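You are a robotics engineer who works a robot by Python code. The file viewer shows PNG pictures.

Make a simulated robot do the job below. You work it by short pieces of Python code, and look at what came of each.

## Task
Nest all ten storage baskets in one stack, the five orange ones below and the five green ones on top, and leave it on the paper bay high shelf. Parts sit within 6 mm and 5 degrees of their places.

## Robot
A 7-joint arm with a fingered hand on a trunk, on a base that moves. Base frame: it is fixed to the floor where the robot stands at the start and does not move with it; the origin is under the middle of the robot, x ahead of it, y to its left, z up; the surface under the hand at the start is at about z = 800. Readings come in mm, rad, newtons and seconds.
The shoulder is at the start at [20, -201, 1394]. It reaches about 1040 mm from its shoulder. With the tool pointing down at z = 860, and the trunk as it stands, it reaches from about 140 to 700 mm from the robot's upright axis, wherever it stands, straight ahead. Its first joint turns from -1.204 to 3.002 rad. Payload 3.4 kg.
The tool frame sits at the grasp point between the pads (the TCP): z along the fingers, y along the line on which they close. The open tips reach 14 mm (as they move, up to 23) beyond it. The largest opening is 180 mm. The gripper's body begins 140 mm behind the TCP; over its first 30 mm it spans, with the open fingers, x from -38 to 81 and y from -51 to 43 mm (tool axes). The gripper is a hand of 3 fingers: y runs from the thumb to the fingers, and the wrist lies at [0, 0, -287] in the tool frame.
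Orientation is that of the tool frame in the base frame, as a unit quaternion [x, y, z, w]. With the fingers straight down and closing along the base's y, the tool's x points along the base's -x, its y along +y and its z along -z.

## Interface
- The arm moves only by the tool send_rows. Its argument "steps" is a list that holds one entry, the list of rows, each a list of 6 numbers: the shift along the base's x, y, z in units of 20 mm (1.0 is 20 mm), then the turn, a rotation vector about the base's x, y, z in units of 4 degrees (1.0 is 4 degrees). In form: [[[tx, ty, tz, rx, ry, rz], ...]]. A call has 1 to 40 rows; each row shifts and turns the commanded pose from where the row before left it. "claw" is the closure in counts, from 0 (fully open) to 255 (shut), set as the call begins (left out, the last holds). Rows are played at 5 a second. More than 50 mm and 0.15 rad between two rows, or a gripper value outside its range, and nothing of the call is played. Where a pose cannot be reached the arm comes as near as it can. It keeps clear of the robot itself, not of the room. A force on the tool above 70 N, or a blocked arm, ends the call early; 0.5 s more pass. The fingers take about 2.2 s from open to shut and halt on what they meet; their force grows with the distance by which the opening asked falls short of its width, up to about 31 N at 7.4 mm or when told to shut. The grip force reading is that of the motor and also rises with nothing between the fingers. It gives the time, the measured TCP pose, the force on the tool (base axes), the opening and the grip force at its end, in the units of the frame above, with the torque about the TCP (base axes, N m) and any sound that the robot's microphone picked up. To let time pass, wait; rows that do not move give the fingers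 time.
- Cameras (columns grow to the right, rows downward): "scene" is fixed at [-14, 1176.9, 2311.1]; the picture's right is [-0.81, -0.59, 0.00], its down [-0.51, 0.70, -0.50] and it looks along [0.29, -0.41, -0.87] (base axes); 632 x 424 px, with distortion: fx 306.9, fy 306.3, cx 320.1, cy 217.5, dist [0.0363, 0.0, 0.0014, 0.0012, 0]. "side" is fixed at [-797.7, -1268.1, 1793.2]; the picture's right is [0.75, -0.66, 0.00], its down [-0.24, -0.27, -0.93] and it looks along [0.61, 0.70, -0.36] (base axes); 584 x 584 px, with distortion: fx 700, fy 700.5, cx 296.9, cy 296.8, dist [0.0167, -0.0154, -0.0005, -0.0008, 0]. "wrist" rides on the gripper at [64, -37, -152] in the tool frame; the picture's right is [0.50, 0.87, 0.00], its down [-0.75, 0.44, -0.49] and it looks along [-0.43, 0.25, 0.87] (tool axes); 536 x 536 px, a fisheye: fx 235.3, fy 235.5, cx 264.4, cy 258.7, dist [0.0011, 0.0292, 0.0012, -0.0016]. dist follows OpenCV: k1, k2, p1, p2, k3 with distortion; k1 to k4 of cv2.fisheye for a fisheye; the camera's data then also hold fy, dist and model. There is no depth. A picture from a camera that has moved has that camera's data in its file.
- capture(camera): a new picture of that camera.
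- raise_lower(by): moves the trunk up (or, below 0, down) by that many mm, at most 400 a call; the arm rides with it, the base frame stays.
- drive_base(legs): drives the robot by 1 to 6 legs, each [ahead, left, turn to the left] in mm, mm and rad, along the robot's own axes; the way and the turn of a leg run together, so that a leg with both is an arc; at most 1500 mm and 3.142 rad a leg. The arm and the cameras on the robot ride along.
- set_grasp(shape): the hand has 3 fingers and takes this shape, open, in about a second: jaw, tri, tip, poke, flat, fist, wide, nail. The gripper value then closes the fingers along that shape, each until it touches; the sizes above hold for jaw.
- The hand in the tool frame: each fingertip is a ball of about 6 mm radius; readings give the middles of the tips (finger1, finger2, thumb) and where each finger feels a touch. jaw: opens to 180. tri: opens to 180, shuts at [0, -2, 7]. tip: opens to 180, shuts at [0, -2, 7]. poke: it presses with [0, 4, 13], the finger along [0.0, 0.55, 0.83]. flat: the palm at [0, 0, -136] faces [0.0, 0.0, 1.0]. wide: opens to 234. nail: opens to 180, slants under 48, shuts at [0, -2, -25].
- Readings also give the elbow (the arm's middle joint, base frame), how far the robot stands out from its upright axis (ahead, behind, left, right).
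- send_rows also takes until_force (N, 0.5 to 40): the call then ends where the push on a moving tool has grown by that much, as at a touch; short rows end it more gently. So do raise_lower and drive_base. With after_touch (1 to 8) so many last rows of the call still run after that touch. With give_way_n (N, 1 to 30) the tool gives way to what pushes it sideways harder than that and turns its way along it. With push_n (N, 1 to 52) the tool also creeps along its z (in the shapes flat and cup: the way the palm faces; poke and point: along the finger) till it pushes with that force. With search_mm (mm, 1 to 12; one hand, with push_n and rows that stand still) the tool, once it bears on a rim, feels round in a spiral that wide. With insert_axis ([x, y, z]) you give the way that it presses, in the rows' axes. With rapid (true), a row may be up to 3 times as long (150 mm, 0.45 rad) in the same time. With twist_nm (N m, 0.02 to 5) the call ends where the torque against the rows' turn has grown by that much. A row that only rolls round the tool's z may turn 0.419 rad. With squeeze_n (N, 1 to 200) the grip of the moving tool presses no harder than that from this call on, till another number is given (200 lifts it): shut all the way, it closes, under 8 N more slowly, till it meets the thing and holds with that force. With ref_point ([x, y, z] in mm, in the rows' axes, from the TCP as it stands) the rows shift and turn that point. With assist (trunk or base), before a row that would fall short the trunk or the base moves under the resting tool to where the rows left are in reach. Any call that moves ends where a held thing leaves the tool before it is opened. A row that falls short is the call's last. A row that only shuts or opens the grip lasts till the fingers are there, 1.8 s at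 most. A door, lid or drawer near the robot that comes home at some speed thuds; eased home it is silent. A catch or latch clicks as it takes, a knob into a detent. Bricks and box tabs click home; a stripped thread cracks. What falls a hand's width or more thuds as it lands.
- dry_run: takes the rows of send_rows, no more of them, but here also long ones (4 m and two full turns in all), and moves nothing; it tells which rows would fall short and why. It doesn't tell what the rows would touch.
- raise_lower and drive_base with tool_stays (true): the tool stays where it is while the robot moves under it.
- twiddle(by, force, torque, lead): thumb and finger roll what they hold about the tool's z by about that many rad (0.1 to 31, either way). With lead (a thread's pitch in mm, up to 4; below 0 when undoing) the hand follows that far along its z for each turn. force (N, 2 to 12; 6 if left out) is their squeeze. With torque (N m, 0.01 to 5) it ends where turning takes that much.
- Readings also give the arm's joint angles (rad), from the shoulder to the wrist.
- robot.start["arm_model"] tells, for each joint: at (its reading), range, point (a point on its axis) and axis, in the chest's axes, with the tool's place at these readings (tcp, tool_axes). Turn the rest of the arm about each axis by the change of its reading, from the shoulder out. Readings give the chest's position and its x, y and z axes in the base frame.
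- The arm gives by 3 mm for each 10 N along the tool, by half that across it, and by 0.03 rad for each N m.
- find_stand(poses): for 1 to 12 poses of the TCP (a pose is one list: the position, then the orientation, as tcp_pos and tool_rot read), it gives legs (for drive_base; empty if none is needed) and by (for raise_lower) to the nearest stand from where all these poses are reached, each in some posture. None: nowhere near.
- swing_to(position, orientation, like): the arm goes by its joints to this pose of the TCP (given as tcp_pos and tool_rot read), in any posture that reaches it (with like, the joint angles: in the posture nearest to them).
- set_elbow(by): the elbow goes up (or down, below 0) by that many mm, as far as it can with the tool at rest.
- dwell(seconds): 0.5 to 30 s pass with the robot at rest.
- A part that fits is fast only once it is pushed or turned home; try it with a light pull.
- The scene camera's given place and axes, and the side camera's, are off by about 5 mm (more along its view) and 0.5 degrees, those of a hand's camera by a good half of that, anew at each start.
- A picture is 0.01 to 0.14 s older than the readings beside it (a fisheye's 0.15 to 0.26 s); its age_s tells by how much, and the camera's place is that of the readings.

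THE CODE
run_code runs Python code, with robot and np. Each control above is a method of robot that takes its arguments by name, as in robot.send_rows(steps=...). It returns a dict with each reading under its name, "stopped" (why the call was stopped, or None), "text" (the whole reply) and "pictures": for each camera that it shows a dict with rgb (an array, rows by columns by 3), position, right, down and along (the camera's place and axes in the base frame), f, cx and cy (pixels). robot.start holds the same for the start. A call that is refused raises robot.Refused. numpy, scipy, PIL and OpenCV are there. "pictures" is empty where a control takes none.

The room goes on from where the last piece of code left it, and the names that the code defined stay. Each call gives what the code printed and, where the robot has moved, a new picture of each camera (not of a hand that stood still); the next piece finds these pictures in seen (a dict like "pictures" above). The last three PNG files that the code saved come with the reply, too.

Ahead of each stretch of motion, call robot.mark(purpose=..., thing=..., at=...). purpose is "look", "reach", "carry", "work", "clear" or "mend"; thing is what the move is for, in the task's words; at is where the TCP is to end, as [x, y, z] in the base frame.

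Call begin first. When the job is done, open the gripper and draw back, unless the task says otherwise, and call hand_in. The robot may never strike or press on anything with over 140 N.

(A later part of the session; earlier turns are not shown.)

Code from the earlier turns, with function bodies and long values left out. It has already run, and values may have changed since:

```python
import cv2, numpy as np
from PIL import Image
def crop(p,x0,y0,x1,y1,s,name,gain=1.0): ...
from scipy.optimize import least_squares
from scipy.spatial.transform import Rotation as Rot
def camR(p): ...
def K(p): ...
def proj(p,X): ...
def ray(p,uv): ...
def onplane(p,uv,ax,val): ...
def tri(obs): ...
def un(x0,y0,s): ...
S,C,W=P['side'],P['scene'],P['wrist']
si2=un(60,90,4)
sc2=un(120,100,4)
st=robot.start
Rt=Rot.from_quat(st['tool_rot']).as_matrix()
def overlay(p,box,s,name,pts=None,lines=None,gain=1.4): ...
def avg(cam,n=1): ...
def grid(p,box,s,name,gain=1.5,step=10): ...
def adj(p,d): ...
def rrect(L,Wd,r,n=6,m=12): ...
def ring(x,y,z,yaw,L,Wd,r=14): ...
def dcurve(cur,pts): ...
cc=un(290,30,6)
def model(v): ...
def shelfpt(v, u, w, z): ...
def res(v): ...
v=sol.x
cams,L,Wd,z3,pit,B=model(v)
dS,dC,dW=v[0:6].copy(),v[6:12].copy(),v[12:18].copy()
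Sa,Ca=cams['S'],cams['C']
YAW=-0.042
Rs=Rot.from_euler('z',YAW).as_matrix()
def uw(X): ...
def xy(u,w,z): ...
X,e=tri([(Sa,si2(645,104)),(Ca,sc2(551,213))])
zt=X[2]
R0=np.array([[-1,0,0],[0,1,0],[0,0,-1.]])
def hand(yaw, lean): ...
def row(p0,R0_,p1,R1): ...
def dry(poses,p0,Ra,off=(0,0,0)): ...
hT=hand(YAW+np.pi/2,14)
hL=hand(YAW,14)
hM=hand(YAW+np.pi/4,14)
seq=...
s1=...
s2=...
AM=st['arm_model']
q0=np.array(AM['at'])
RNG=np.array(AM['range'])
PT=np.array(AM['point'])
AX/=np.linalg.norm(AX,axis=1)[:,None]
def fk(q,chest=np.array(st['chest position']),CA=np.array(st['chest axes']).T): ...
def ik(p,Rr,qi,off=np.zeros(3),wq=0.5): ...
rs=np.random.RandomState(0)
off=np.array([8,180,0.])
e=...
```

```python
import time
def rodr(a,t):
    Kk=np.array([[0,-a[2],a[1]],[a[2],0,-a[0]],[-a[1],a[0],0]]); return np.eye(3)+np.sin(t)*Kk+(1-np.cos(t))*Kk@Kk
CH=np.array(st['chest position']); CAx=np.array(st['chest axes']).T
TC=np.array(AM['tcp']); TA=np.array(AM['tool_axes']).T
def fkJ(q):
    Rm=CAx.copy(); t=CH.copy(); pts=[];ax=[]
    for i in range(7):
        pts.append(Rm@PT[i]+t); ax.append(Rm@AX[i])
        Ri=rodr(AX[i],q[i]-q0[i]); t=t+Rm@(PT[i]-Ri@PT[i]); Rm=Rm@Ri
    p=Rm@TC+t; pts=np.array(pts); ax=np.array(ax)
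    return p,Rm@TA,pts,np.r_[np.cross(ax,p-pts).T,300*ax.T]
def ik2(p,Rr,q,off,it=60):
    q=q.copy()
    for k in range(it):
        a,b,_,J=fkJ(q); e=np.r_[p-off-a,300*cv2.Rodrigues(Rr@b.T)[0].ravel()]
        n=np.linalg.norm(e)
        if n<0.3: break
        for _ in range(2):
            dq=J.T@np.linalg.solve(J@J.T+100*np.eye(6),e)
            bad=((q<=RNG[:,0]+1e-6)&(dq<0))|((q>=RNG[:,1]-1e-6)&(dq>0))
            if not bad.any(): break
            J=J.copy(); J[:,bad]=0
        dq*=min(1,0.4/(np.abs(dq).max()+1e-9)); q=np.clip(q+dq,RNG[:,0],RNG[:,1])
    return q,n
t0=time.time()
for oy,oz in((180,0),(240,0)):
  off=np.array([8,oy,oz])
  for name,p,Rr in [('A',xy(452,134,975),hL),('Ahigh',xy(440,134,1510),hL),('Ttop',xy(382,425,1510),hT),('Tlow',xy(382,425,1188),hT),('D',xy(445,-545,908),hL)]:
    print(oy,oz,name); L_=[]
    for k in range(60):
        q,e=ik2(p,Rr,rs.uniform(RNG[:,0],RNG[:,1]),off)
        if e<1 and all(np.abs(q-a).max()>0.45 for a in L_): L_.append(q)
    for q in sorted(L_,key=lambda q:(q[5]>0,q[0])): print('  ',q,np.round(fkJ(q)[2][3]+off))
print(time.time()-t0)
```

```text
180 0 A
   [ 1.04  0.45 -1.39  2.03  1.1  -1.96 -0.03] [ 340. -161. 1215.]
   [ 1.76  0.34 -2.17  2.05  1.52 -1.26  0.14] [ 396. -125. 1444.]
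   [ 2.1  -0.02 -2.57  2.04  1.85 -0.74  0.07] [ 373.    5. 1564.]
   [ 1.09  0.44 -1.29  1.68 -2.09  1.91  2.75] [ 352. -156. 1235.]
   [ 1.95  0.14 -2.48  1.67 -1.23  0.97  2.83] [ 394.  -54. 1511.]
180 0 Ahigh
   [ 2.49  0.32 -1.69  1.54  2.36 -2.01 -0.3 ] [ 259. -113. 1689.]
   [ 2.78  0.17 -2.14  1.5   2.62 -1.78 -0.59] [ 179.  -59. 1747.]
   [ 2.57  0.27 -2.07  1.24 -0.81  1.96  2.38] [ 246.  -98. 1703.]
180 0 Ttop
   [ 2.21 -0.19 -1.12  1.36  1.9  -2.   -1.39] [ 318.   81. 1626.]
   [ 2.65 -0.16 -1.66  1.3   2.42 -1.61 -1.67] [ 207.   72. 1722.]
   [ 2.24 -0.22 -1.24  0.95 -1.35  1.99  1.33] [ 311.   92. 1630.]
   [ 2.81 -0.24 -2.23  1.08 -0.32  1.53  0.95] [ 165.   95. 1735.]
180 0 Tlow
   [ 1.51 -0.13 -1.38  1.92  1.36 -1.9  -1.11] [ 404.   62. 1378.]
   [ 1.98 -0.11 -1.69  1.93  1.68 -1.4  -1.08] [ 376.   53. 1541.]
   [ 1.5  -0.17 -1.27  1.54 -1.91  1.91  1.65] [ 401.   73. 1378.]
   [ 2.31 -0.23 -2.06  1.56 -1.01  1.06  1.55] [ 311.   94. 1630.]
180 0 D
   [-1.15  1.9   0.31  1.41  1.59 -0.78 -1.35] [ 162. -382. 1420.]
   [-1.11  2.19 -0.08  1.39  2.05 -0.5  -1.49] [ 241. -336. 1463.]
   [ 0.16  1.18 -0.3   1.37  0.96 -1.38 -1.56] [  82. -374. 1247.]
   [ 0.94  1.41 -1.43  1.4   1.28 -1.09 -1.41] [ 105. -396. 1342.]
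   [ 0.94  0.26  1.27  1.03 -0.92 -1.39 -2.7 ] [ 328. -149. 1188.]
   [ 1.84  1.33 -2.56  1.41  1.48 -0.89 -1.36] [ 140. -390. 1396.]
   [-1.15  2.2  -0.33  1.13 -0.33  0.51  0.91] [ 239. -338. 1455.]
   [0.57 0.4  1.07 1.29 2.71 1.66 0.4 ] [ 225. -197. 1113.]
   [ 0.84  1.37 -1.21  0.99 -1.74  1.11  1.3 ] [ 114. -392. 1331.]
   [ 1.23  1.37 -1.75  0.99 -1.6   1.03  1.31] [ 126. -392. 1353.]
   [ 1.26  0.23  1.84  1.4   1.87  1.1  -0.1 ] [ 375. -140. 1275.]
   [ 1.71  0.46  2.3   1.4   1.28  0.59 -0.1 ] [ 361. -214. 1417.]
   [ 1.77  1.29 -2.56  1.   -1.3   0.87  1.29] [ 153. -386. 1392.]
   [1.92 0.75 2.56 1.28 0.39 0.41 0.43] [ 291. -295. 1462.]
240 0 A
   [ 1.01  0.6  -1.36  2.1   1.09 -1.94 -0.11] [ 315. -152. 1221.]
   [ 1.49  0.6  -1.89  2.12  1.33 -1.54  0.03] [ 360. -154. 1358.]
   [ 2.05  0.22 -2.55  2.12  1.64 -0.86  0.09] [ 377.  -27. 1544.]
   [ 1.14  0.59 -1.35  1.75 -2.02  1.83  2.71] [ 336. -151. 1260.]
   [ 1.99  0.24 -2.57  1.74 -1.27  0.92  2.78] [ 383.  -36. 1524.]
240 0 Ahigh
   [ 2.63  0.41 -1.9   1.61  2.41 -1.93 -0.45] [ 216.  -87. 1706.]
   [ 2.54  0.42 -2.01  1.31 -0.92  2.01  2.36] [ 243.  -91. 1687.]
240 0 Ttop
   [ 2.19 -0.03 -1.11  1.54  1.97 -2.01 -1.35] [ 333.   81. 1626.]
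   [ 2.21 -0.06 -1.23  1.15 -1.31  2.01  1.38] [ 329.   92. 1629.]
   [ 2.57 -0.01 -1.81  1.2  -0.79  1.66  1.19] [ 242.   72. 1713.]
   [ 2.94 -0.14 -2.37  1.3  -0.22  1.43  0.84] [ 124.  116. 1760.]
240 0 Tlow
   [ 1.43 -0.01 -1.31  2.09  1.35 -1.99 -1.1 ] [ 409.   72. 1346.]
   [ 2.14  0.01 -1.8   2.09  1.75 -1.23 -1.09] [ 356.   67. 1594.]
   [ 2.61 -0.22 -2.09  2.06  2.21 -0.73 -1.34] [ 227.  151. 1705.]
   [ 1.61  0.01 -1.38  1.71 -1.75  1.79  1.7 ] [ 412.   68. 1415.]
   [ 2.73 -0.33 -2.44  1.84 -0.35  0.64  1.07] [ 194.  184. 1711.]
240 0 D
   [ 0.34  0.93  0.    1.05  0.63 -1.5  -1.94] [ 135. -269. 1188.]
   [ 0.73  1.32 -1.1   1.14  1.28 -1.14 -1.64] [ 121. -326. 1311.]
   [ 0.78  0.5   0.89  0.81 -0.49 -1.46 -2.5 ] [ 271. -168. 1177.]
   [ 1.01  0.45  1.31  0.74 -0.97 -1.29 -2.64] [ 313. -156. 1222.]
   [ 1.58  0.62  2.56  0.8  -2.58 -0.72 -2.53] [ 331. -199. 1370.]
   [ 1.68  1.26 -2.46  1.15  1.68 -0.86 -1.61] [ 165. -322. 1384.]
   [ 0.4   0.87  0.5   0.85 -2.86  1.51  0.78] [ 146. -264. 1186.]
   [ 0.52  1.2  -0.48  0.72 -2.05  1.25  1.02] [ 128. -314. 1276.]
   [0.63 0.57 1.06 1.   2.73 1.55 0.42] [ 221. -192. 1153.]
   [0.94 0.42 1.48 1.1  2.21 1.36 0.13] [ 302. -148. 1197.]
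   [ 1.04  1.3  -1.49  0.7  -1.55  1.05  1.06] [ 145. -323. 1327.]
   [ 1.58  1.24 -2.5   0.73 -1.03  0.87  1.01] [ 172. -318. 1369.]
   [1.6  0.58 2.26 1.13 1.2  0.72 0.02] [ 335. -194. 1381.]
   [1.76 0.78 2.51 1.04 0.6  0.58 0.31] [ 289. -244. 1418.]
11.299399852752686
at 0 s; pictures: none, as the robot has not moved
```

```python
off=np.array([8,200,0.])
qs=np.array(st['joint angles'])
for pz,pw in((1130,120),(1200,60),(1250,-50)):
  for like in ([1.5,0.45,-1.8,1.7,-1.7,1.5,2.8],):
    q,e=ik2(xy(440,pw,pz),hand(YAW,10),np.array(like),off); print(q,e)
    for t in np.linspace(0,1,9):
        p,Rr,pts,_=fkJ(qs+(q-qs)*t); tp=np.array(st['fingertips'])@Rr.T+p+off
        print(np.round(uw(p+off)),np.round(Rr[:,2],2),'max u tips',round(max(uw(x)[0] for x in tp)),'wrist',np.round(uw(pts[5]+off)))
```

```text
[ 1.71  0.61 -1.69  1.84 -1.52  1.67  2.84] 0.0009012290843304669
[ 298. -185. 1396.] [ 0.   -0.01 -1.  ] max u tips 378 wrist [ 298. -184. 1684.]
[ 310. -199. 1343.] [ 0.02  0.14 -0.99] max u tips 397 wrist [ 307. -241. 1627.]
[ 332. -184. 1286.] [-0.    0.27 -0.96] max u tips 422 wrist [ 335. -260. 1563.]
[ 359. -142. 1236.] [-0.04  0.34 -0.94] max u tips 450 wrist [ 376. -240. 1506.]
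[ 385.  -83. 1198.] [-0.1   0.36 -0.93] max u tips 475 wrist [ 419. -185. 1464.]
[ 405.  -17. 1171.] [-0.15  0.31 -0.94] max u tips 492 wrist [ 453. -104. 1441.]
[ 417.   45. 1152.] [-0.17  0.2  -0.97] max u tips 502 wrist [ 468.   -9. 1430.]
[ 426.   92. 1138.] [-0.12  0.03 -0.99] max u tips 509 wrist [ 462.   86. 1423.]
[ 440.  120. 1130.] [-0.01 -0.17 -0.98] max u tips 522 wrist [ 440.  170. 1413.]
[ 1.83  0.76 -1.65  1.88 -1.43  1.77  2.72] 0.023214756956818818
[ 298. -185. 1396.] [ 0.   -0.01 -1.  ] max u tips 378 wrist [ 298. -184. 1684.]
[ 304. -200. 1351.] [ 0.02  0.13 -0.99] max u tips 390 wrist [ 300. -239. 1636.]
[ 321. -188. 1304.] [ 0.01  0.25 -0.97] max u tips 410 wrist [ 321. -260. 1582.]
[ 345. -155. 1264.] [-0.02  0.33 -0.95] max u tips 434 wrist [ 355. -248. 1535.]
[ 370. -106. 1233.] [-0.07  0.34 -0.94] max u tips 458 wrist [ 395. -204. 1502.]
[ 392.  -52. 1214.] [-0.12  0.3  -0.95] max u tips 478 wrist [ 429. -137. 1486.]
[ 409.   -2. 1203.] [-0.13  0.19 -0.97] max u tips 493 wrist [ 449.  -55. 1482.]
[ 423.   38. 1198.] [-0.1   0.03 -0.99] max u tips 506 wrist [ 452.   31. 1484.]
[ 440.   60. 1200.] [-0.01 -0.17 -0.98] max u tips 522 wrist [ 440.  110. 1483.]
[ 1.94  1.01 -1.65  1.88 -1.42  1.87  2.47] 0.0017436356195055208
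[ 298. -185. 1396.] [ 0.   -0.01 -1.  ] max u tips 378 wrist [ 298. -184. 1684.]
[ 297. -206. 1361.] [ 0.02  0.11 -0.99] max u tips 383 wrist [ 292. -237. 1646.]
[ 306. -206. 1321.] [ 0.02  0.2  -0.98] max u tips 394 wrist [ 303. -265. 1602.]
[ 325. -188. 1286.] [ 0.    0.27 -0.96] max u tips 413 wrist [ 328. -265. 1562.]
[ 348. -158. 1259.] [-0.03  0.29 -0.96] max u tips 436 wrist [ 361. -239. 1534.]
[ 373. -122. 1242.] [-0.07  0.25 -0.97] max u tips 459 wrist [ 395. -193. 1519.]
[ 396.  -88. 1235.] [-0.08  0.16 -0.98] max u tips 480 wrist [ 422. -133. 1518.]
[ 418.  -63. 1238.] [-0.06  0.01 -1.  ] max u tips 501 wrist [ 437.  -66. 1524.]
[ 440.  -50. 1250.] [-0.01 -0.17 -0.98] max u tips 522 wrist [ 440.   -0. 1533.]
at 0 s; pictures: none, as the robot has not moved
```

```python
def quat(Rr): return [float(x) for x in Rot.from_matrix(Rr).as_quat()]
def show(r):
    print({k:r.get(k) for k in('stopped','t','tcp_pos','force','wrist_torque','finger_gap','grasp_force','joint angles','elbow')})
    print('  uw',uw(r['tcp_pos']),'| other:',[l for l in r['text'].split('\n') if any(s in l for s in('touch','sound','short','mean','heard'))])
pA=xy(452,128,1130)
robot.mark(purpose='reach',thing='top orange basket of the left stack',at=[float(x) for x in xy(452,136,976)])
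r=robot.drive_base(legs=[[0,200,0]]); print(r['text'])
if not r['stopped']:
    r=robot.swing_to(position=[float(x) for x in pA],orientation=quat(hand(-0.034,10)),like=[1.71,0.61,-1.69,1.84,-1.52,1.67,2.84]); print(r['text'])
cur=r
```

```text
t: 2.2
tcp_pos: [284.4, -204.0, 1394.0]
tool_rot: [-0.001, 1.0, 0.001, -0.001]
force: [0.7, 0.9, -0.1]
wrist_torque: [-0.01, 0.03, -0.01]
finger_gap: 179.9
grasp_force: 0.0
shape: jaw
fingertips: [[82.6, 47.8, 7.5], [-82.5, 47.9, 6.6], [0.2, -96.1, 6.9]]
joint angles: [0.447, 2.21, -0.108, 1.922, -0.892, 1.717, 1.789]
elbow: [-46.4, -313.7, 1611.5]
trunk travel left (down, up): [-500.0, 43.0]
robot x, y, heading: [-1.6, 200.4, 0.006]
stands out: [376.0, 261.0, 259.0, 599.0]
chest position: [0.7, 193.3, 1392.9]
chest axes: [[1.0, 0.0018, -0.0019], [-0.0017, 1.0, 0.0049], [0.0019, -0.0049, 1.0]]
Traceback (most recent call last):
  File "code13", line 10, in <module>
    r=robot.swing_to(position=[float(x) for x in pA],orientation=quat(hand(-0.034,10)),like=[1.71,0.61,-1.69,1.84,-1.52,1.67,2.84]); print(r['text'])
Refused: it found no way there; nothing moved
at 2 s; pictures: scene, wrist, side
```

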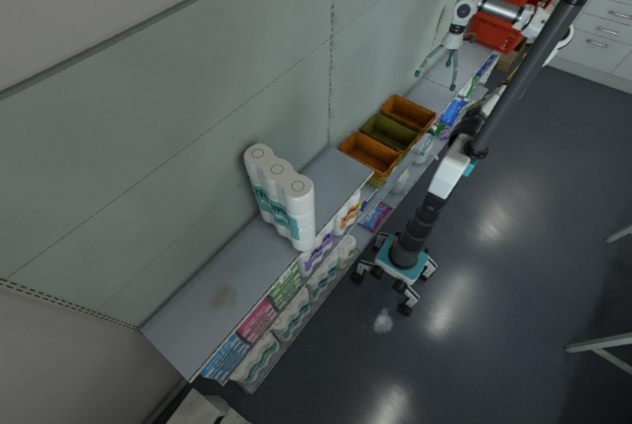

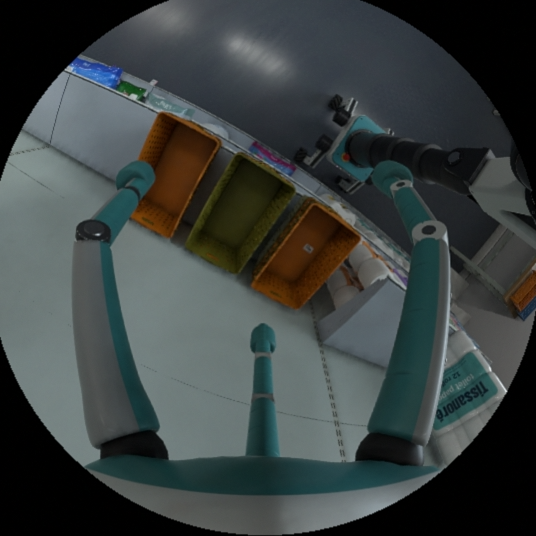

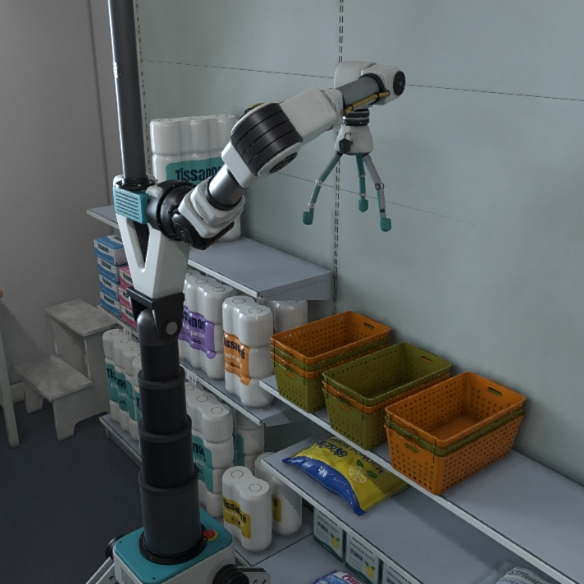

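```python
cur=robot.dwell(seconds=0.5) if False else r
p0=np.array(cur['tcp_pos']); Rc=Rot.from_quat(cur['tool_rot']).as_matrix()
W2=seen['wrist']; S2=seen['side']; C2=seen['scene']
hA=hand(-0.034,10)
def sh(t): return t.split('\nfingertips')[0]
for via in ([],[(xy(330,-200,1200),hand(0,0))],[(xy(380,-260,1150),hand(0,0))],[(xy(400,-300,1100),hand(0,5))],[(xy(330,-190,1100),hand(0,0))],[(xy(300,-150,1100),hand(0,-10))]):
    print([np.round(uw(a)) for a,b in via],sh(dry(via+[(pA,hA),(xy(452,136,976),hA),(xy(440,134,1240),hL),(xy(340,300,1240),hM),(xy(382,425,1240),hT),(xy(382,425,1510),hT)],p0,Rc)['text']))
print(robot.find_stand(poses=[list(map(float,pA))+quat(hA)])['text'])
```

```text
[] would fall short: row 1, 2, 3, 4, 5, 6 (row 1: joint 1, 2 at its end (1 is at the shoulder); short by 24.0 mm and 0.017 rad; another posture of the arm reaches the last pose; with assist the robot looks for a place from which the rows are in reach)
[array([ 330., -200., 1200.])] would fall short: row 2, 3, 4, 5, 6, 7 (row 2: joint 1, 2 at its end (1 is at the shoulder); short by 22.0 mm and 0.017 rad; another posture of the arm reaches the last pose; with assist the robot looks for a place from which the rows are in reach)
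[array([ 380., -260., 1150.])] every row is in reach
[array([ 400., -300., 1100.])] every row is in reach
[array([ 330., -190., 1100.])] every row is in reach
[array([ 300., -150., 1100.])] every row is in reach
legs: []
by: 0.0
at 2 s; pictures: scene, wrist, side
```

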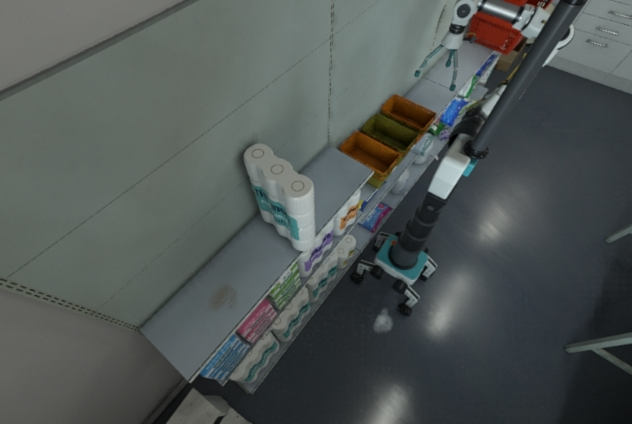

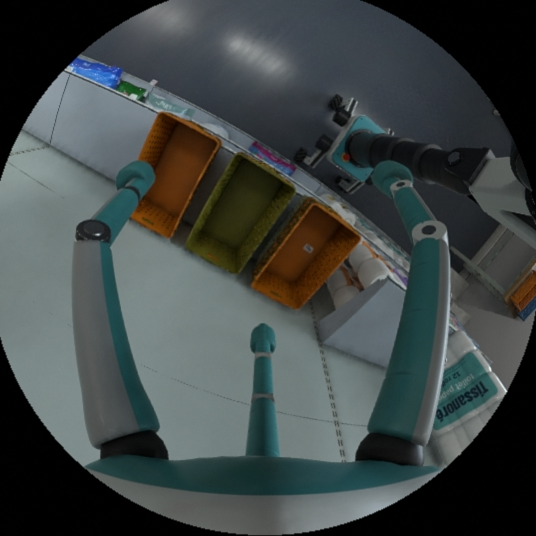

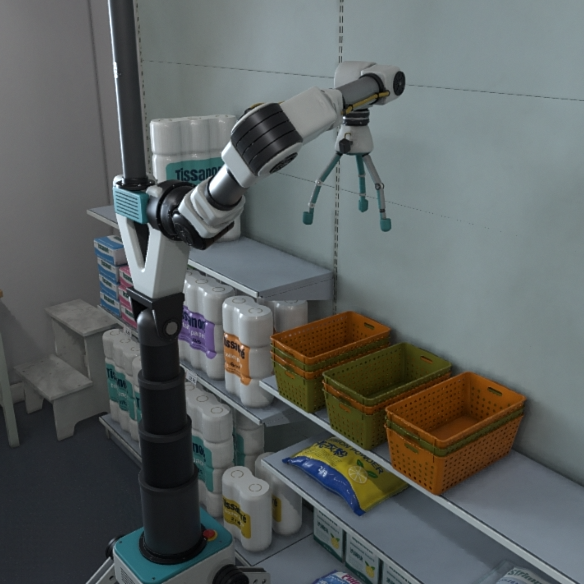

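```python
def pose(r): return np.array(r['tcp_pos'],float),Rot.from_quat(r['tool_rot']).as_matrix()
def mkpath(p0,Ra,wps,acc=14.,vend=0):
    """wps: (pos,R,blend radius,speed mm/row). returns poses, one per row"""
    KR=300.
    Pn=[np.r_[p0,0,0,0]]+[np.r_[w[0],KR*Rot.from_matrix(w[1]@Ra.T).as_rotvec()] for w in wps]
    nrm=lambda d:max(np.linalg.norm(d[:3]),np.linalg.norm(d[3:]))
    pts=[Pn[0]];vs=[wps[0][3]]
    def line(a,b,vv):
        n=max(1,int(nrm(b-a)/1.0))
        for t in np.linspace(0,1,n+1)[1:]: pts.append(a+(b-a)*t); vs.append(vv)
    a=Pn[0]
    for i in range(1,len(Pn)):
        b=Pn[i]; rad=wps[i-1][2]; vv=wps[i-1][3]
        if i<len(Pn)-1 and rad>0:
            c=Pn[i+1]; r1=min(rad,nrm(b-a)); r2=min(rad,nrm(c-b)*(0.5 if (i<len(Pn)-2 and wps[i][2]>0) else 1))
            s=b+(a-b)*r1/max(nrm(b-a),1e-6); e=b+(c-b)*r2/max(nrm(c-b),1e-6); line(a,s,vv)
            n=max(2,int(r1+r2))
            for t in np.linspace(0,1,n+1)[1:]: pts.append((1-t)**2*s+2*t*(1-t)*b+t*t*e); vs.append(vv*(1-t)+wps[i][3]*t)
            a=e
        else: line(a,b,vv); a=b
    pts=np.array(pts); vs=np.array(vs,float); ds=np.array([nrm(d) for d in np.diff(pts,axis=0)])+1e-9
    vs[0]=min(vs[0],3); vs[-1]=min(vs[-1],max(3,vend))
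    for i in range(1,len(vs)): vs[i]=min(vs[i],np.sqrt(vs[i-1]**2+2*acc*ds[i-1]))
    for i in range(len(vs)-2,-1,-1): vs[i]=min(vs[i],np.sqrt(vs[i+1]**2+2*acc*ds[i]))
    T=np.r_[0,np.cumsum(ds/((vs[1:]+vs[:-1])/2))]; n=int(np.ceil(T[-1]))
    out=[]
    for t in np.linspace(0,T[-1],n+1)[1:]:
        x=np.array([np.interp(t,T,pts[:,k]) for k in range(6)]); out.append((x[:3],Rot.from_rotvec(x[3:]/KR).as_matrix()@Ra))
    return out
def torows(p0,Ra,poses):
    rows=[]
    for p,Rb in poses: rows.append([float(x) for x in row(p0,Ra,p,Rb)]); p0,Ra=p,Rb
    return rows
def plan(wps,**k):
    p0,Ra=pose(cur); ps=mkpath(p0,Ra,wps,**k); return ps,torows(p0,Ra,ps)
def check(rows):
    t=robot.dry_run(steps=[rows])['text']; return t.startswith('every row'),sh(t)
def send(rows,**k):
    global cur
    cur=robot.send_rows(steps=[rows],**k); show(cur); return cur
def go(wps,test=True,**k):
    ps,rows=plan(wps)
    if test:
        ok,t=check(rows)
        if not ok: raise RuntimeError(t)
    return send(rows,**k)
wps=[(xy(335,-190,1060),hand(0,0),120,40),(xy(452,139,1075),hA,50,40),(xy(452,141,1020),hA,0,25)]
ps,rows=plan(wps); print(len(rows),np.round([uw(p) for p,_ in ps])); ok,t=check(rows); print(t)
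if ok:
    r=send(rows,claw=184); print(r['text'])
```

```text
20 [[ 294. -192. 1385.]
 [ 297. -192. 1362.]
 [ 301. -191. 1327.]
 [ 306. -191. 1288.]
 [ 311. -191. 1249.]
 [ 316. -191. 1211.]
 [ 321. -191. 1172.]
 [ 328. -185. 1134.]
 [ 337. -170. 1100.]
 [ 350. -142. 1076.]
 [ 364. -107. 1066.]
 [ 378.  -70. 1065.]
 [ 391.  -34. 1067.]
 [ 404.    3. 1069.]
 [ 417.   40. 1070.]
 [ 430.   76. 1072.]
 [ 442.  112. 1071.]
 [ 450.  135. 1052.]
 [ 452.  141. 1030.]
 [ 452.  141. 1020.]]
every row is in reach
{'stopped': None, 't': 8.0, 'tcp_pos': [456.9, 122.7, 1019.6], 'force': [0.0, 1.1, -0.1], 'wrist_torque': [0.01, -0.02, -0.01], 'finger_gap': 49.2, 'grasp_force': 0.1, 'joint angles': [1.304, 0.525, -1.447, 1.742, -1.864, 1.766, 2.794], 'elbow': [358.8, -165.3, 1306.2]}
  uw [ 451.35  141.78 1019.6 ] | other: []
t: 8.0
tcp_pos: [456.9, 122.7, 1019.6]
tool_rot: [0.014, 0.996, -0.089, -0.002]
force: [0.0, 1.1, -0.1]
wrist_torque: [0.01, -0.02, -0.01]
finger_gap: 49.2
grasp_force: 0.1
shape: jaw
fingertips: [[27.0, 15.5, 6.7], [-26.4, 15.3, 7.7], [0.1, -31.6, 7.6]]
joint angles: [1.304, 0.525, -1.447, 1.742, -1.864, 1.766, 2.794]
elbow: [358.8, -165.3, 1306.2]
joints allow a turn about the tool's z of: [0.175, -5.76]
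trunk travel left (down, up): [-500.0, 43.0]
robot x, y, heading: [-1.6, 200.3, 0.006]
stands out: [569.0, 262.0, 259.0, 442.0]
chest position: [4.6, 195.0, 1394.2]
chest axes: [[1.0, 0.0017, -0.0042], [-0.0017, 1.0, 0.0032], [0.0042, -0.0032, 1.0]]
at 8 s; pictures: scene, wrist, side
```

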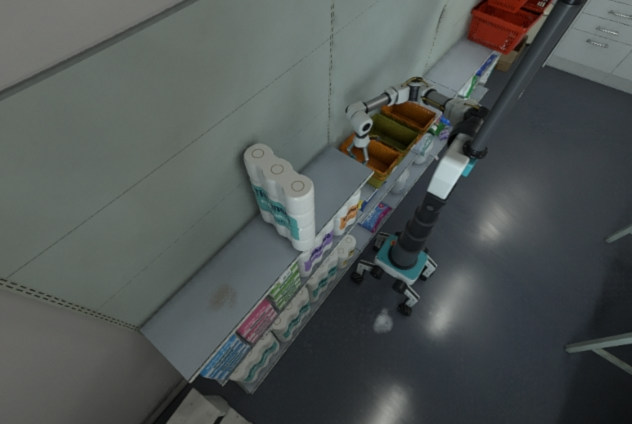

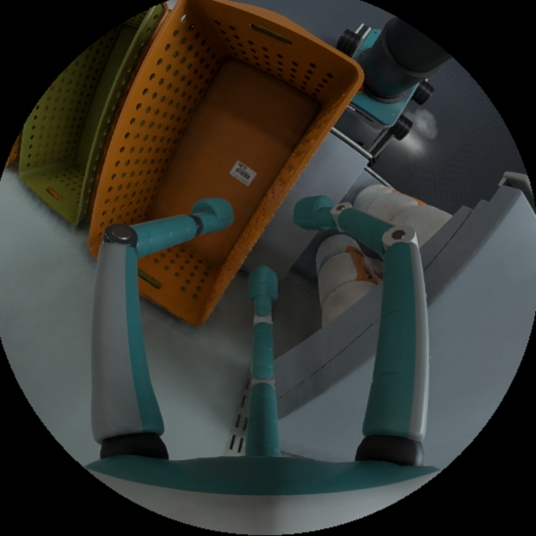

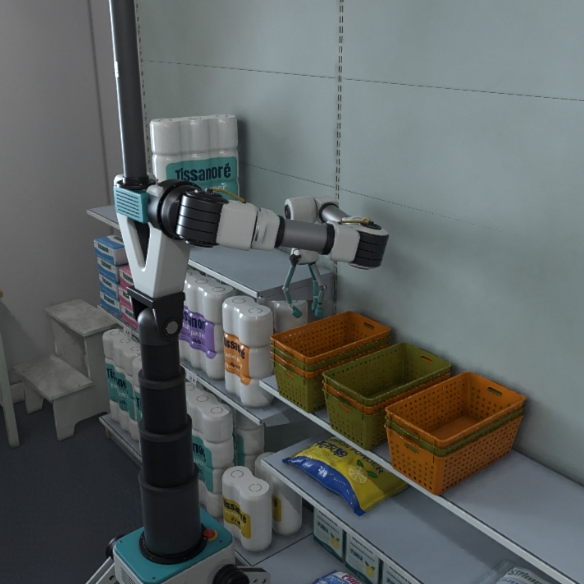

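```python
W3=seen['wrist']; S3=adj(seen['side'],dS)
rings=[ring(*B[b],L,Wd) for b in B]
p0,Rc=pose(cur); tp=np.array(cur['fingertips'])@Rc.T+p0
overlay(W3,(0,0,420,400),3,'a.png',pts=tp,lines=rings,gain=2.0)
overlay(S3,(250,230,400,380),7,'b.png',pts=tp,lines=rings,gain=1.7)
overlay(W3,(170,150,370,350),6,'c.png',pts=tp,gain=2.2)
```

```text
at 8 s; pictures: a.png, b.png, c.png
```

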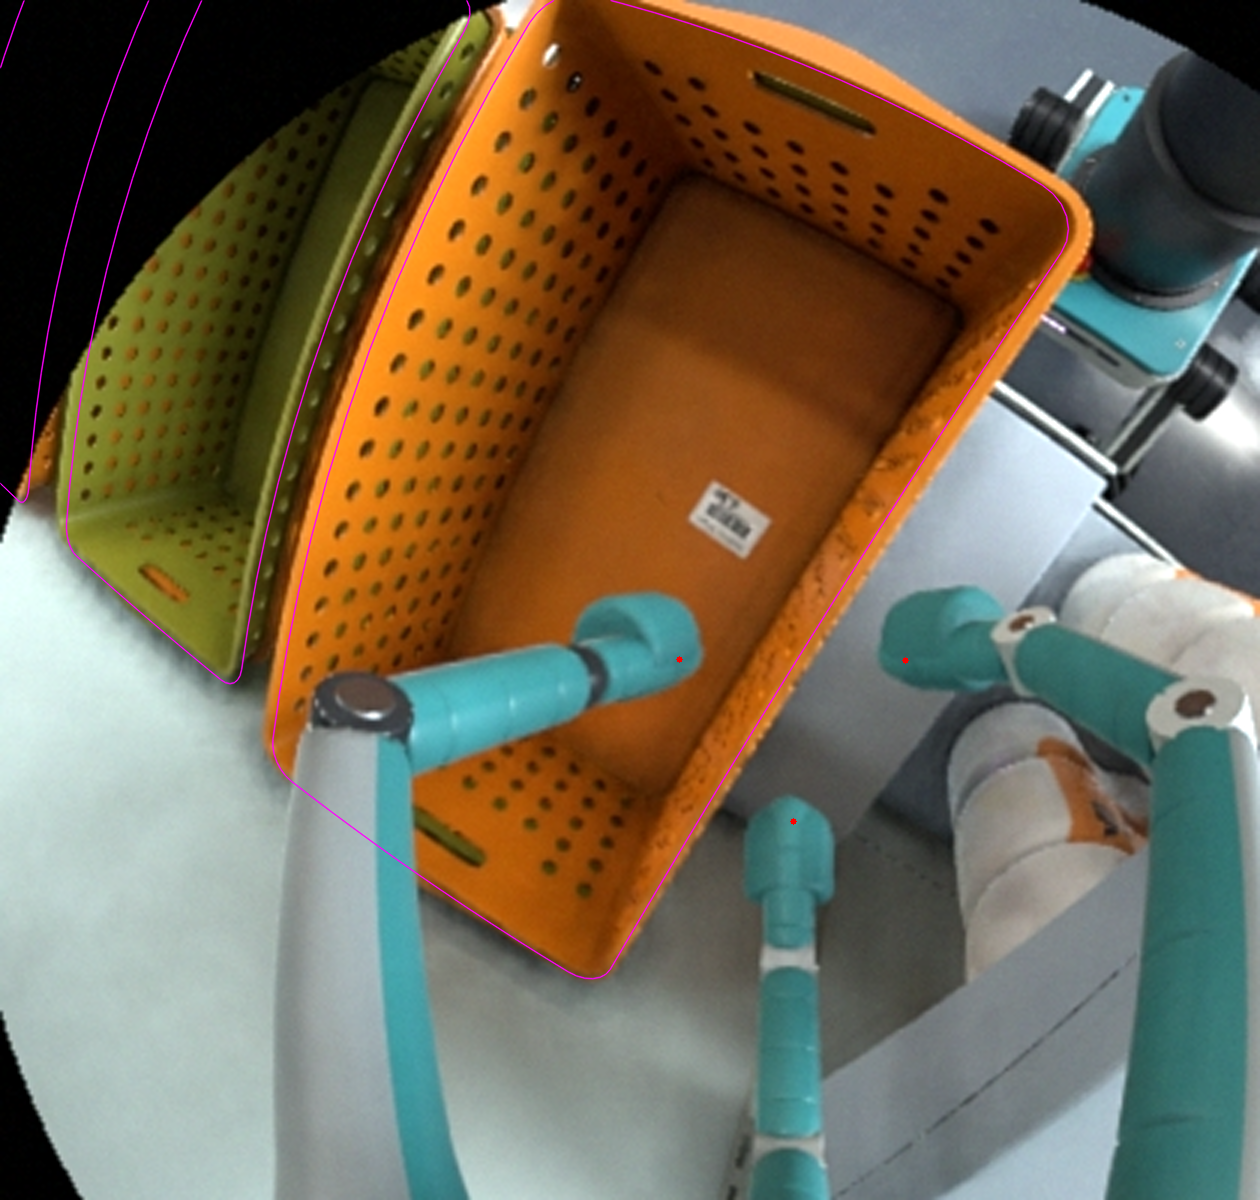

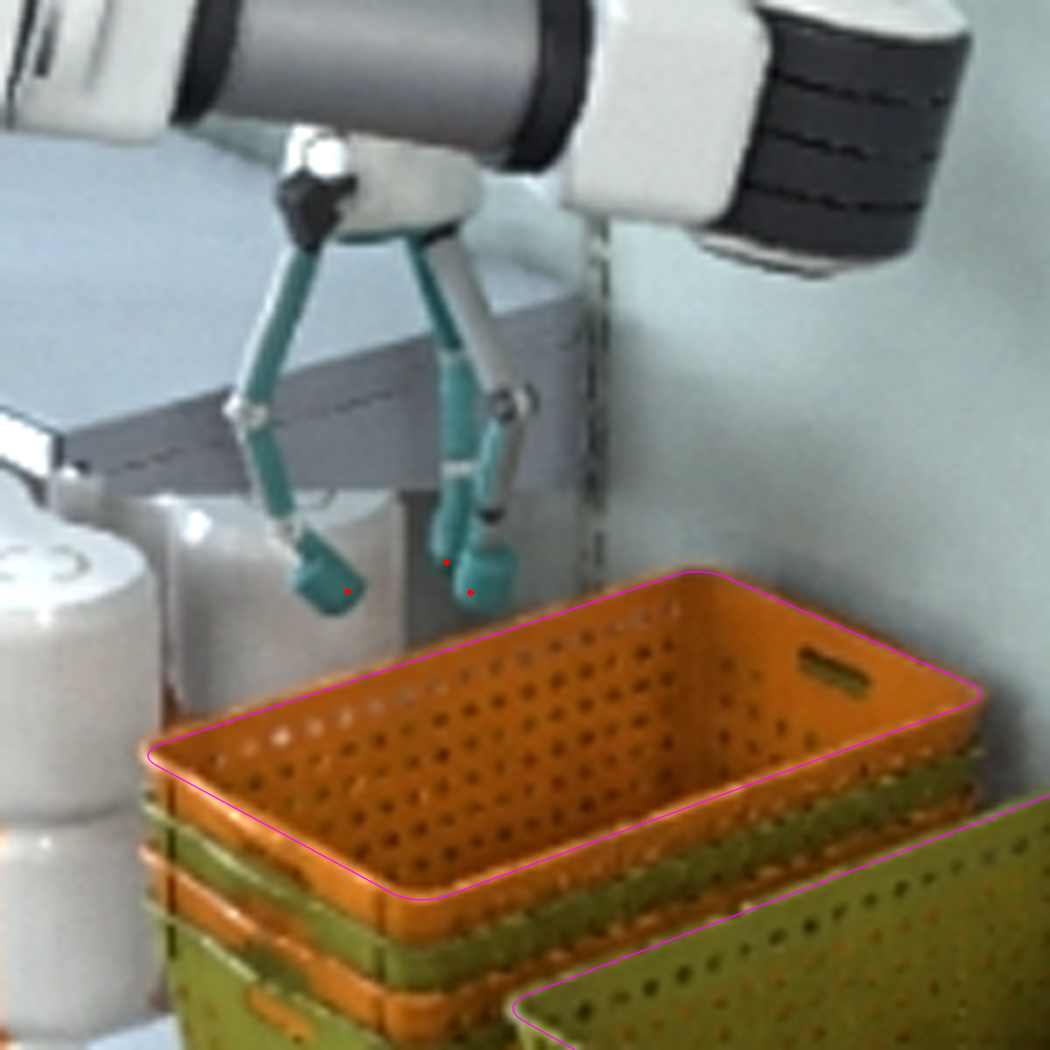

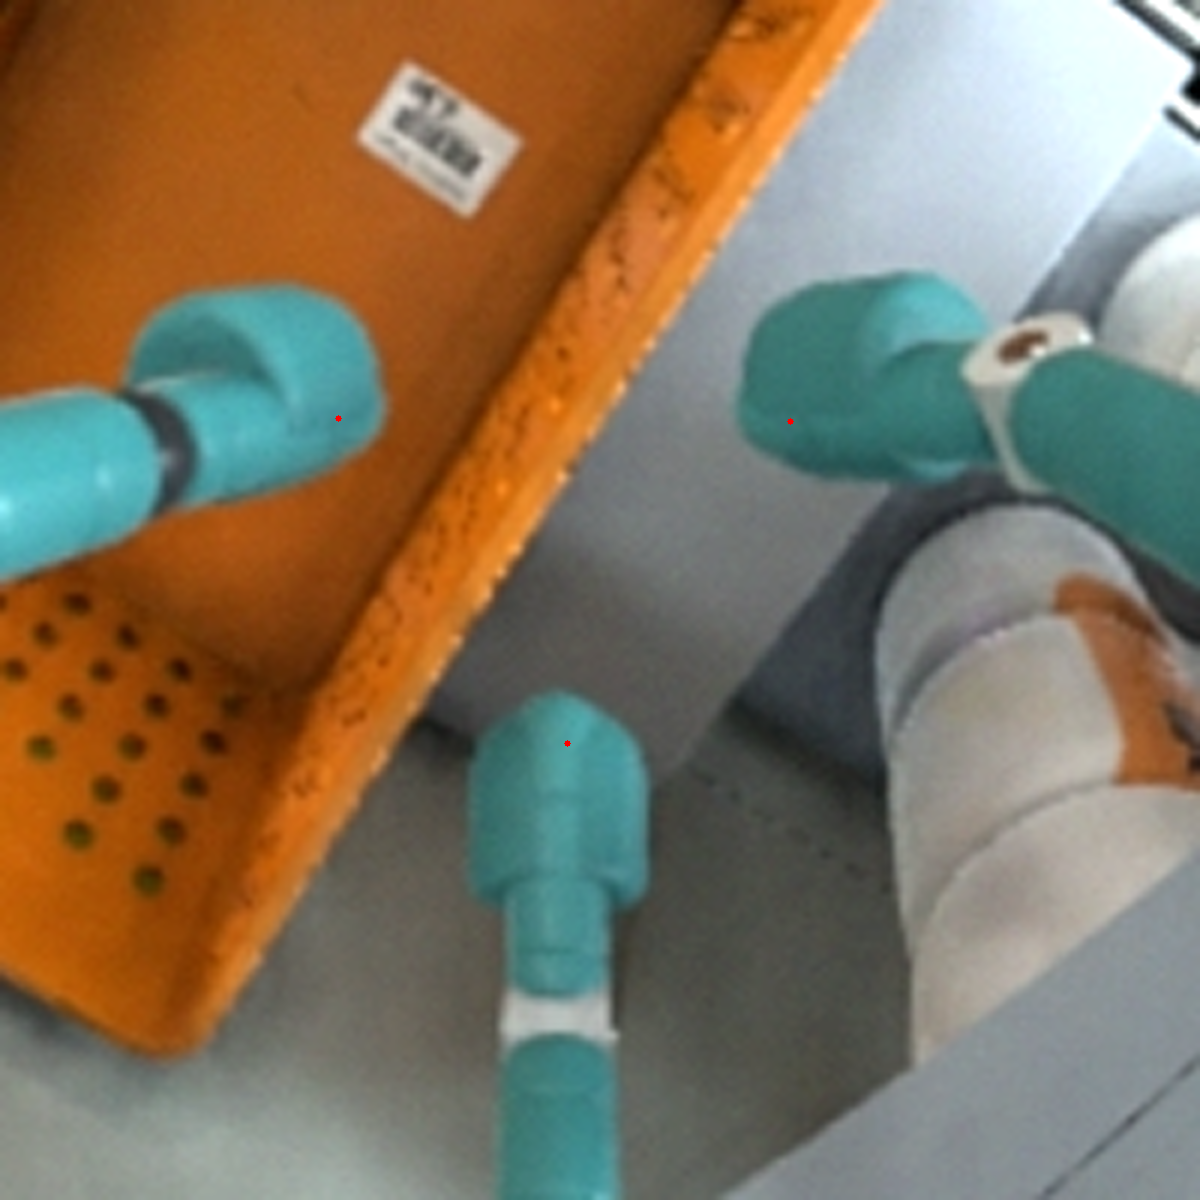

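```python
from scipy.ndimage import map_coordinates, gaussian_filter
def feat(p):
    im=np.log(p['rgb'].astype(float)+8); 
    f=np.dstack([im[...,0]-im[...,2],1.5*(im[...,0]-im[...,1]),0.35*im.mean(2)])
    return gaussian_filter(f,(0.6,0.6,0))
def rimpts(Lo,Wo,r=17,skip_handle=True):
    q=rrect(Lo,Wo,r,4,24)[:-1]; t=np.roll(q,-1,0)-np.roll(q,1,0); t/=np.linalg.norm(t,axis=1)[:,None]
    m=np.ones(len(q),bool)
    if skip_handle: m=~((np.abs(q[:,0])>Lo/2-2)&(np.abs(q[:,1])<45))
    return np.c_[q[m],np.zeros(m.sum())],np.c_[t[m],np.zeros(m.sum())]
def T_(x,Q): # x: cx,cy,cz,yaw,roll,pitch
    return Q@Rot.from_euler('ZYX',[x[3],x[5],x[4]]).as_matrix().T+x[:3]
def fingermask(p):
    im=p['rgb'].astype(float); m=(im[...,1]>im[...,0]*1.35+4)&(im[...,2]>im[...,0]*1.3+4)
    if p['model']=='fisheye':
        yy,xx=np.mgrid[:536,:536]; m|=np.hypot(xx-p['cx'],yy-p['cy'])>268; m|=yy>455
    return cv2.dilate(m.astype(np.uint8),np.ones((5,5),np.uint8))>0
def edges(p,F,M,x,Q,Tn,rng):
    X=T_(x,Q); uv=proj(p,X); uv2=proj(p,T_(x,Q+Tn)); t=uv2-uv; t/=np.linalg.norm(t,axis=1)[:,None]; n=np.c_[t[:,1],-t[:,0]]
    out=proj(p,T_(x,Q+np.c_[Tn[:,1],-Tn[:,0],Tn[:,2]]))-uv; n*=np.sign((n*out).sum(1))[:,None]
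    s=np.arange(-rng-1,rng+1.01,0.25); H,Wi=M.shape; idx=[];E_=[];N=[]
    for i in range(len(Q)):
        c=uv[i]+s[:,None]*n[i]
        if c.min()<1 or c[:,0].max()>Wi-2 or c[:,1].max()>H-2: continue
        if M[np.round(c[:,1]).astype(int),np.round(c[:,0]).astype(int)].any(): continue
        pr=np.array([map_coordinates(F[...,k],[c[:,1],c[:,0]],order=1) for k in range(3)]).T
        g=np.linalg.norm(pr[8:]-pr[:-8],axis=1); j=g.argmax()
        if g[j]<0.18 or j in(0,len(g)-1): continue
        idx.append(i);E_.append(uv[i]+s[j+4]*n[i]);N.append(n[i])
    return np.array(idx),np.array(E_),np.array(N)
def fit(ps,x0,Lo=316,Wo=183,free=(0,1,2,3),sig=(15,15,6,.1,.1,.1),rngs=(9,5,3),dims=False,ret=False):
    x=np.array(x0,float); x0=x.copy(); free=list(free); FM=[(feat(p),fingermask(p)) for p in ps]; d=np.array([Lo,Wo],float)
    for rng in rngs:
        Q,Tn=rimpts(*d); Es=[edges(p,F,M,x,Q,Tn,rng if p['model']=='fisheye' else max(2,rng//2)) for p,(F,M) in zip(ps,FM)]; d0=d.copy()
        def f(y):
            xx=x.copy(); xx[free]=y[:len(free)]; Qq=Q.copy()
            if dims: Qq[:,:2]+=np.sign(Q[:,:2])*(y[-2:]-d0)/2
            o=[((proj(p,T_(xx,Qq[i]))-e)*n).sum(1) for p,(i,e,n) in zip(ps,Es) if len(i)]
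            return np.concatenate(o+[((xx-x0)/np.array(sig))[free]])
        s=least_squares(f,np.r_[x[free],d] if dims else x[free],loss='cauchy',f_scale=0.7,x_scale='jac'); x[free]=s.x[:len(free)]
        if dims: d=s.x[-2:]
    e=np.abs(s.fun); info=f'n={len(e)} inl={(e<1).sum()} med={np.median(e):.2f}'
    return (x,info,d) if dims else (x,info)
def rimline(x,Lo=316,Wo=183): q=rrect(Lo,Wo,17,6,24); return T_(np.array(x),np.c_[q,np.zeros(len(q))])
np.set_printoptions(precision=3)
xA=[453,27.3,980,-.034,0,0]
for nm,ps in(('W3',[W3]),('W',[W]),('W2',[W2]),('all',[W,W2,W3]),('side',[Sa,adj(S2,dS)]),('all+side',[W,W2,W3,Sa])):
    print(nm,fit(ps,xA,dims=True,sig=(15,15,2 if len(ps)==1 else 10,.1,.1,.1)))
x,info,d=fit([W,W2,W3,Sa],xA,dims=True)
overlay(W3,(60,0,400,340),3,'a.png',lines=[rimline(x,*d)],gain=2.0)
overlay(W3,(170,0,380,120),6,'b.png',lines=[rimline(x,*d)],gain=2.0)
```

```text
W3 (array([452.427,  25.719, 980.094,  -0.046,   0.   ,   0.   ]), 'n=70 inl=59 med=0.25', array([310.724, 184.867]))
W (array([449.096,  16.798, 979.907,  -0.046,   0.   ,   0.   ]), 'n=82 inl=81 med=0.20', array([302.974, 186.978]))
W2 (array([444.963,  27.694, 979.964,  -0.046,   0.   ,   0.   ]), 'n=82 inl=73 med=0.25', array([313.274, 170.783]))
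all (array([449.525,  22.398, 972.267,  -0.045,   0.   ,   0.   ]), 'n=231 inl=157 med=0.38', array([312.799, 192.164]))
side (array([454.832,  29.27 , 982.727,  -0.038,   0.   ,   0.   ]), 'n=164 inl=163 med=0.24', array([303.074, 169.905]))
all+side (array([451.154,  26.999, 982.7  ,  -0.045,   0.   ,   0.   ]), 'n=294 inl=163 med=0.87', array([305.033, 181.935]))
at 8 s; pictures: a.png, b.png
```

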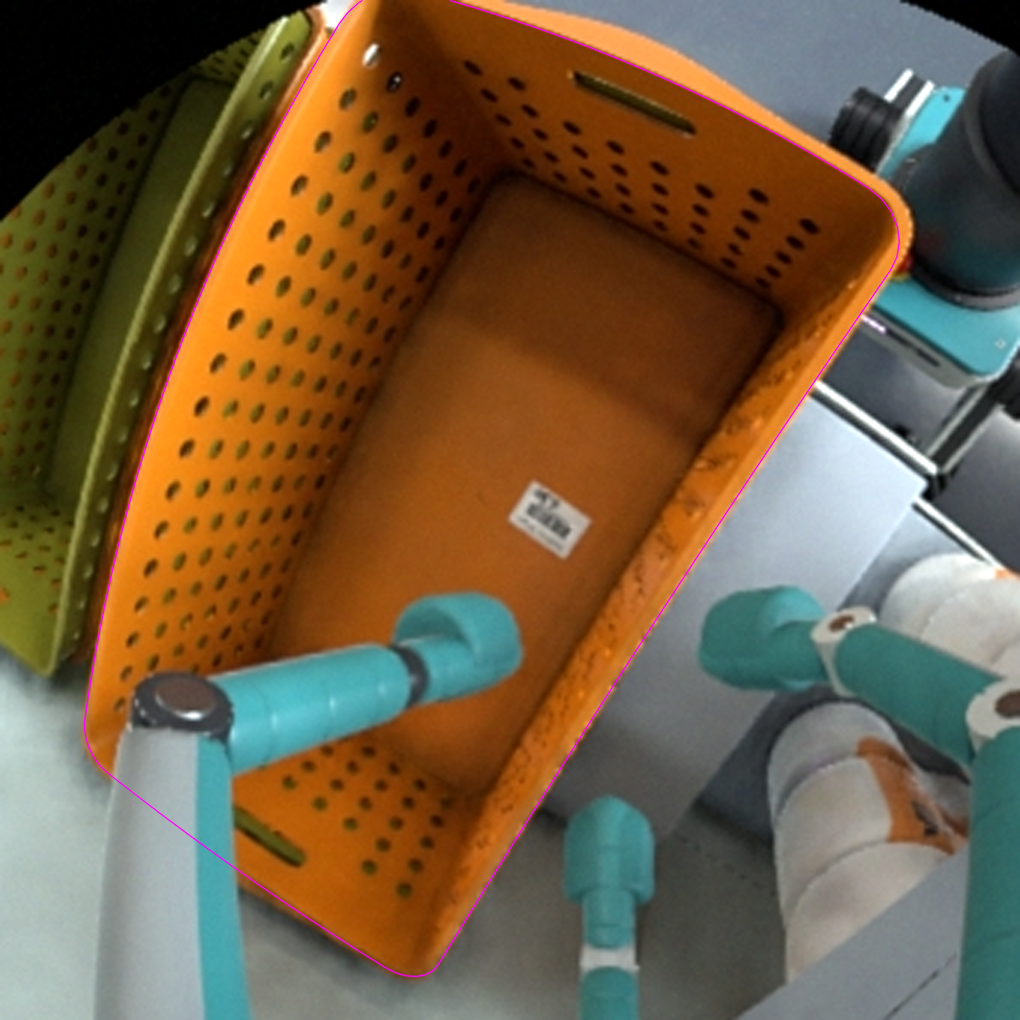

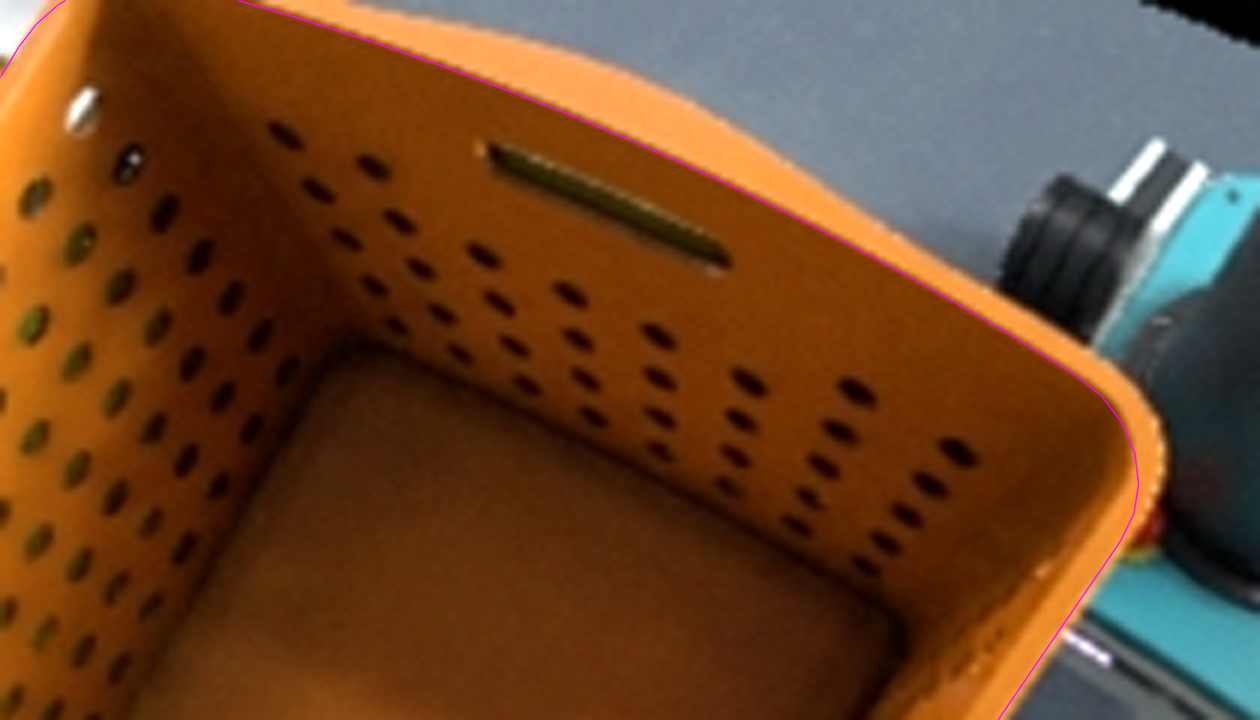

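```python
def member(p,col):
    im=gaussian_filter(p['rgb'].astype(float),(0.5,0.5,0))+3; r,g,b=[np.log(im[...,k]) for k in range(3)]
    sg=lambda t:np.clip(t+0.5,0,1)
    if col=='O': return np.minimum(sg((r-b-0.55)/0.5),sg((r-g-0.27)/0.2))
    return np.minimum(sg((g-b-0.35)/0.4),sg((0.25-(r-g))/0.25))
def edges(p,F,M,x,Q,Tn,rng):
    X=T_(x,Q); uv=proj(p,X); uv2=proj(p,T_(x,Q+Tn)); t=uv2-uv; t/=np.linalg.norm(t,axis=1)[:,None]; n=np.c_[t[:,1],-t[:,0]]
    out=proj(p,T_(x,Q+np.c_[Tn[:,1],-Tn[:,0],Tn[:,2]]))-uv; n*=np.sign((n*out).sum(1))[:,None]
    # keep only silhouette parts: the camera must not see the outer wall there
    Rb=Rot.from_euler('ZYX',[x[3],x[5],x[4]]).as_matrix(); cb=(p['position']-x[:3])@Rb
    side=((cb[:2]-Q[:,:2])*np.c_[Tn[:,1],-Tn[:,0]]).sum(1)
    s=np.arange(-rng,rng+.01,0.25); H,Wi=M.shape; idx=[];E_=[];N=[]
    for i in range(len(Q)):
        if side[i]>0: continue
        c=uv[i]+s[:,None]*n[i]
        if c.min()<1 or c[:,0].max()>Wi-2 or c[:,1].max()>H-2: continue
        if M[np.round(c[:,1]).astype(int),np.round(c[:,0]).astype(int)].any(): continue
        pr=map_coordinates(F,[c[:,1],c[:,0]],order=1)-0.5
        js=np.where((pr[:-1]>0)&(pr[1:]<=0))[0]
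        if not len(js): continue
        j=js[np.abs(s[js]).argmin()]
        idx.append(i);E_.append(uv[i]+(s[j]+0.25*pr[j]/(pr[j]-pr[j+1]))*n[i]);N.append(n[i])
    return np.array(idx),np.array(E_),np.array(N)
COL='O'
def feat(p): return member(p,COL)
for nm,ps in(('W3',[W3]),('all',[W,W2,W3]),('all+side',[W,W2,W3,Sa,Ca])):
    print(nm,fit(ps,xA,dims=True,sig=(15,15,.2 if len(ps)==1 else 10,.1,.1,.1)))
x,info,d=fit([W3],xA,dims=True,sig=(15,15,.2,.1,.1,.1))
overlay(W3,(60,0,400,340),3,'a.png',lines=[rimline(x,*d)],gain=2.0)
Image.fromarray(np.uint8(255*np.dstack([member(W3,'O'),member(W3,'G'),fingermask(W3)]))).save('b.png')
hb=un(170,0,6)
def loc(X,x): return (X-x[:3])@Rot.from_euler('ZYX',[x[3],x[5],x[4]]).as_matrix()
for q in [(350,0),(500,35),(600,65),(700,110),(800,175),(900,238),(1100,355),(1165,450)]: print('lip',loc(onplane(W3,hb(*q),2,980.5),x))
for q in [(355,345),(905,630),(630,470)]: print('floor',loc(onplane(W3,hb(*q),2,870),x))
for q in [(1100,395),(700,175)]: print('inner',loc(onplane(W3,hb(*q),2,982),x))
```

```text
W3 (array([449.535,  21.507, 980.   ,  -0.049,   0.   ,   0.   ]), 'n=67 inl=60 med=0.33', array([316.98 , 194.355]))
all (array([447.837,  20.631, 977.903,  -0.046,   0.   ,   0.   ]), 'n=152 inl=123 med=0.39', array([313.796, 196.466]))
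all+side (array([448.258,  22.791, 982.985,  -0.048,   0.   ,   0.   ]), 'n=242 inl=177 med=0.64', array([309.745, 191.541]))
lip [-157.44   -39.638    0.5  ]
lip [-160.06   -15.688    0.5  ]
lip [-161.407   -0.206    0.5  ]
lip [-161.072   15.856    0.5  ]
lip [-158.509   32.911    0.5  ]
lip [-156.969   49.174    0.5  ]
lip [-157.168   79.909    0.5  ]
lip [-150.514   94.078    0.5  ]
floor [-133.616  -62.506 -110.   ]
floor [-134.018   73.064 -110.   ]
floor [-134.482    6.454 -110.   ]
inner [-151.264   83.017    2.   ]
inner [-151.016   21.976    2.   ]
at 8 s; pictures: a.png, b.png
```

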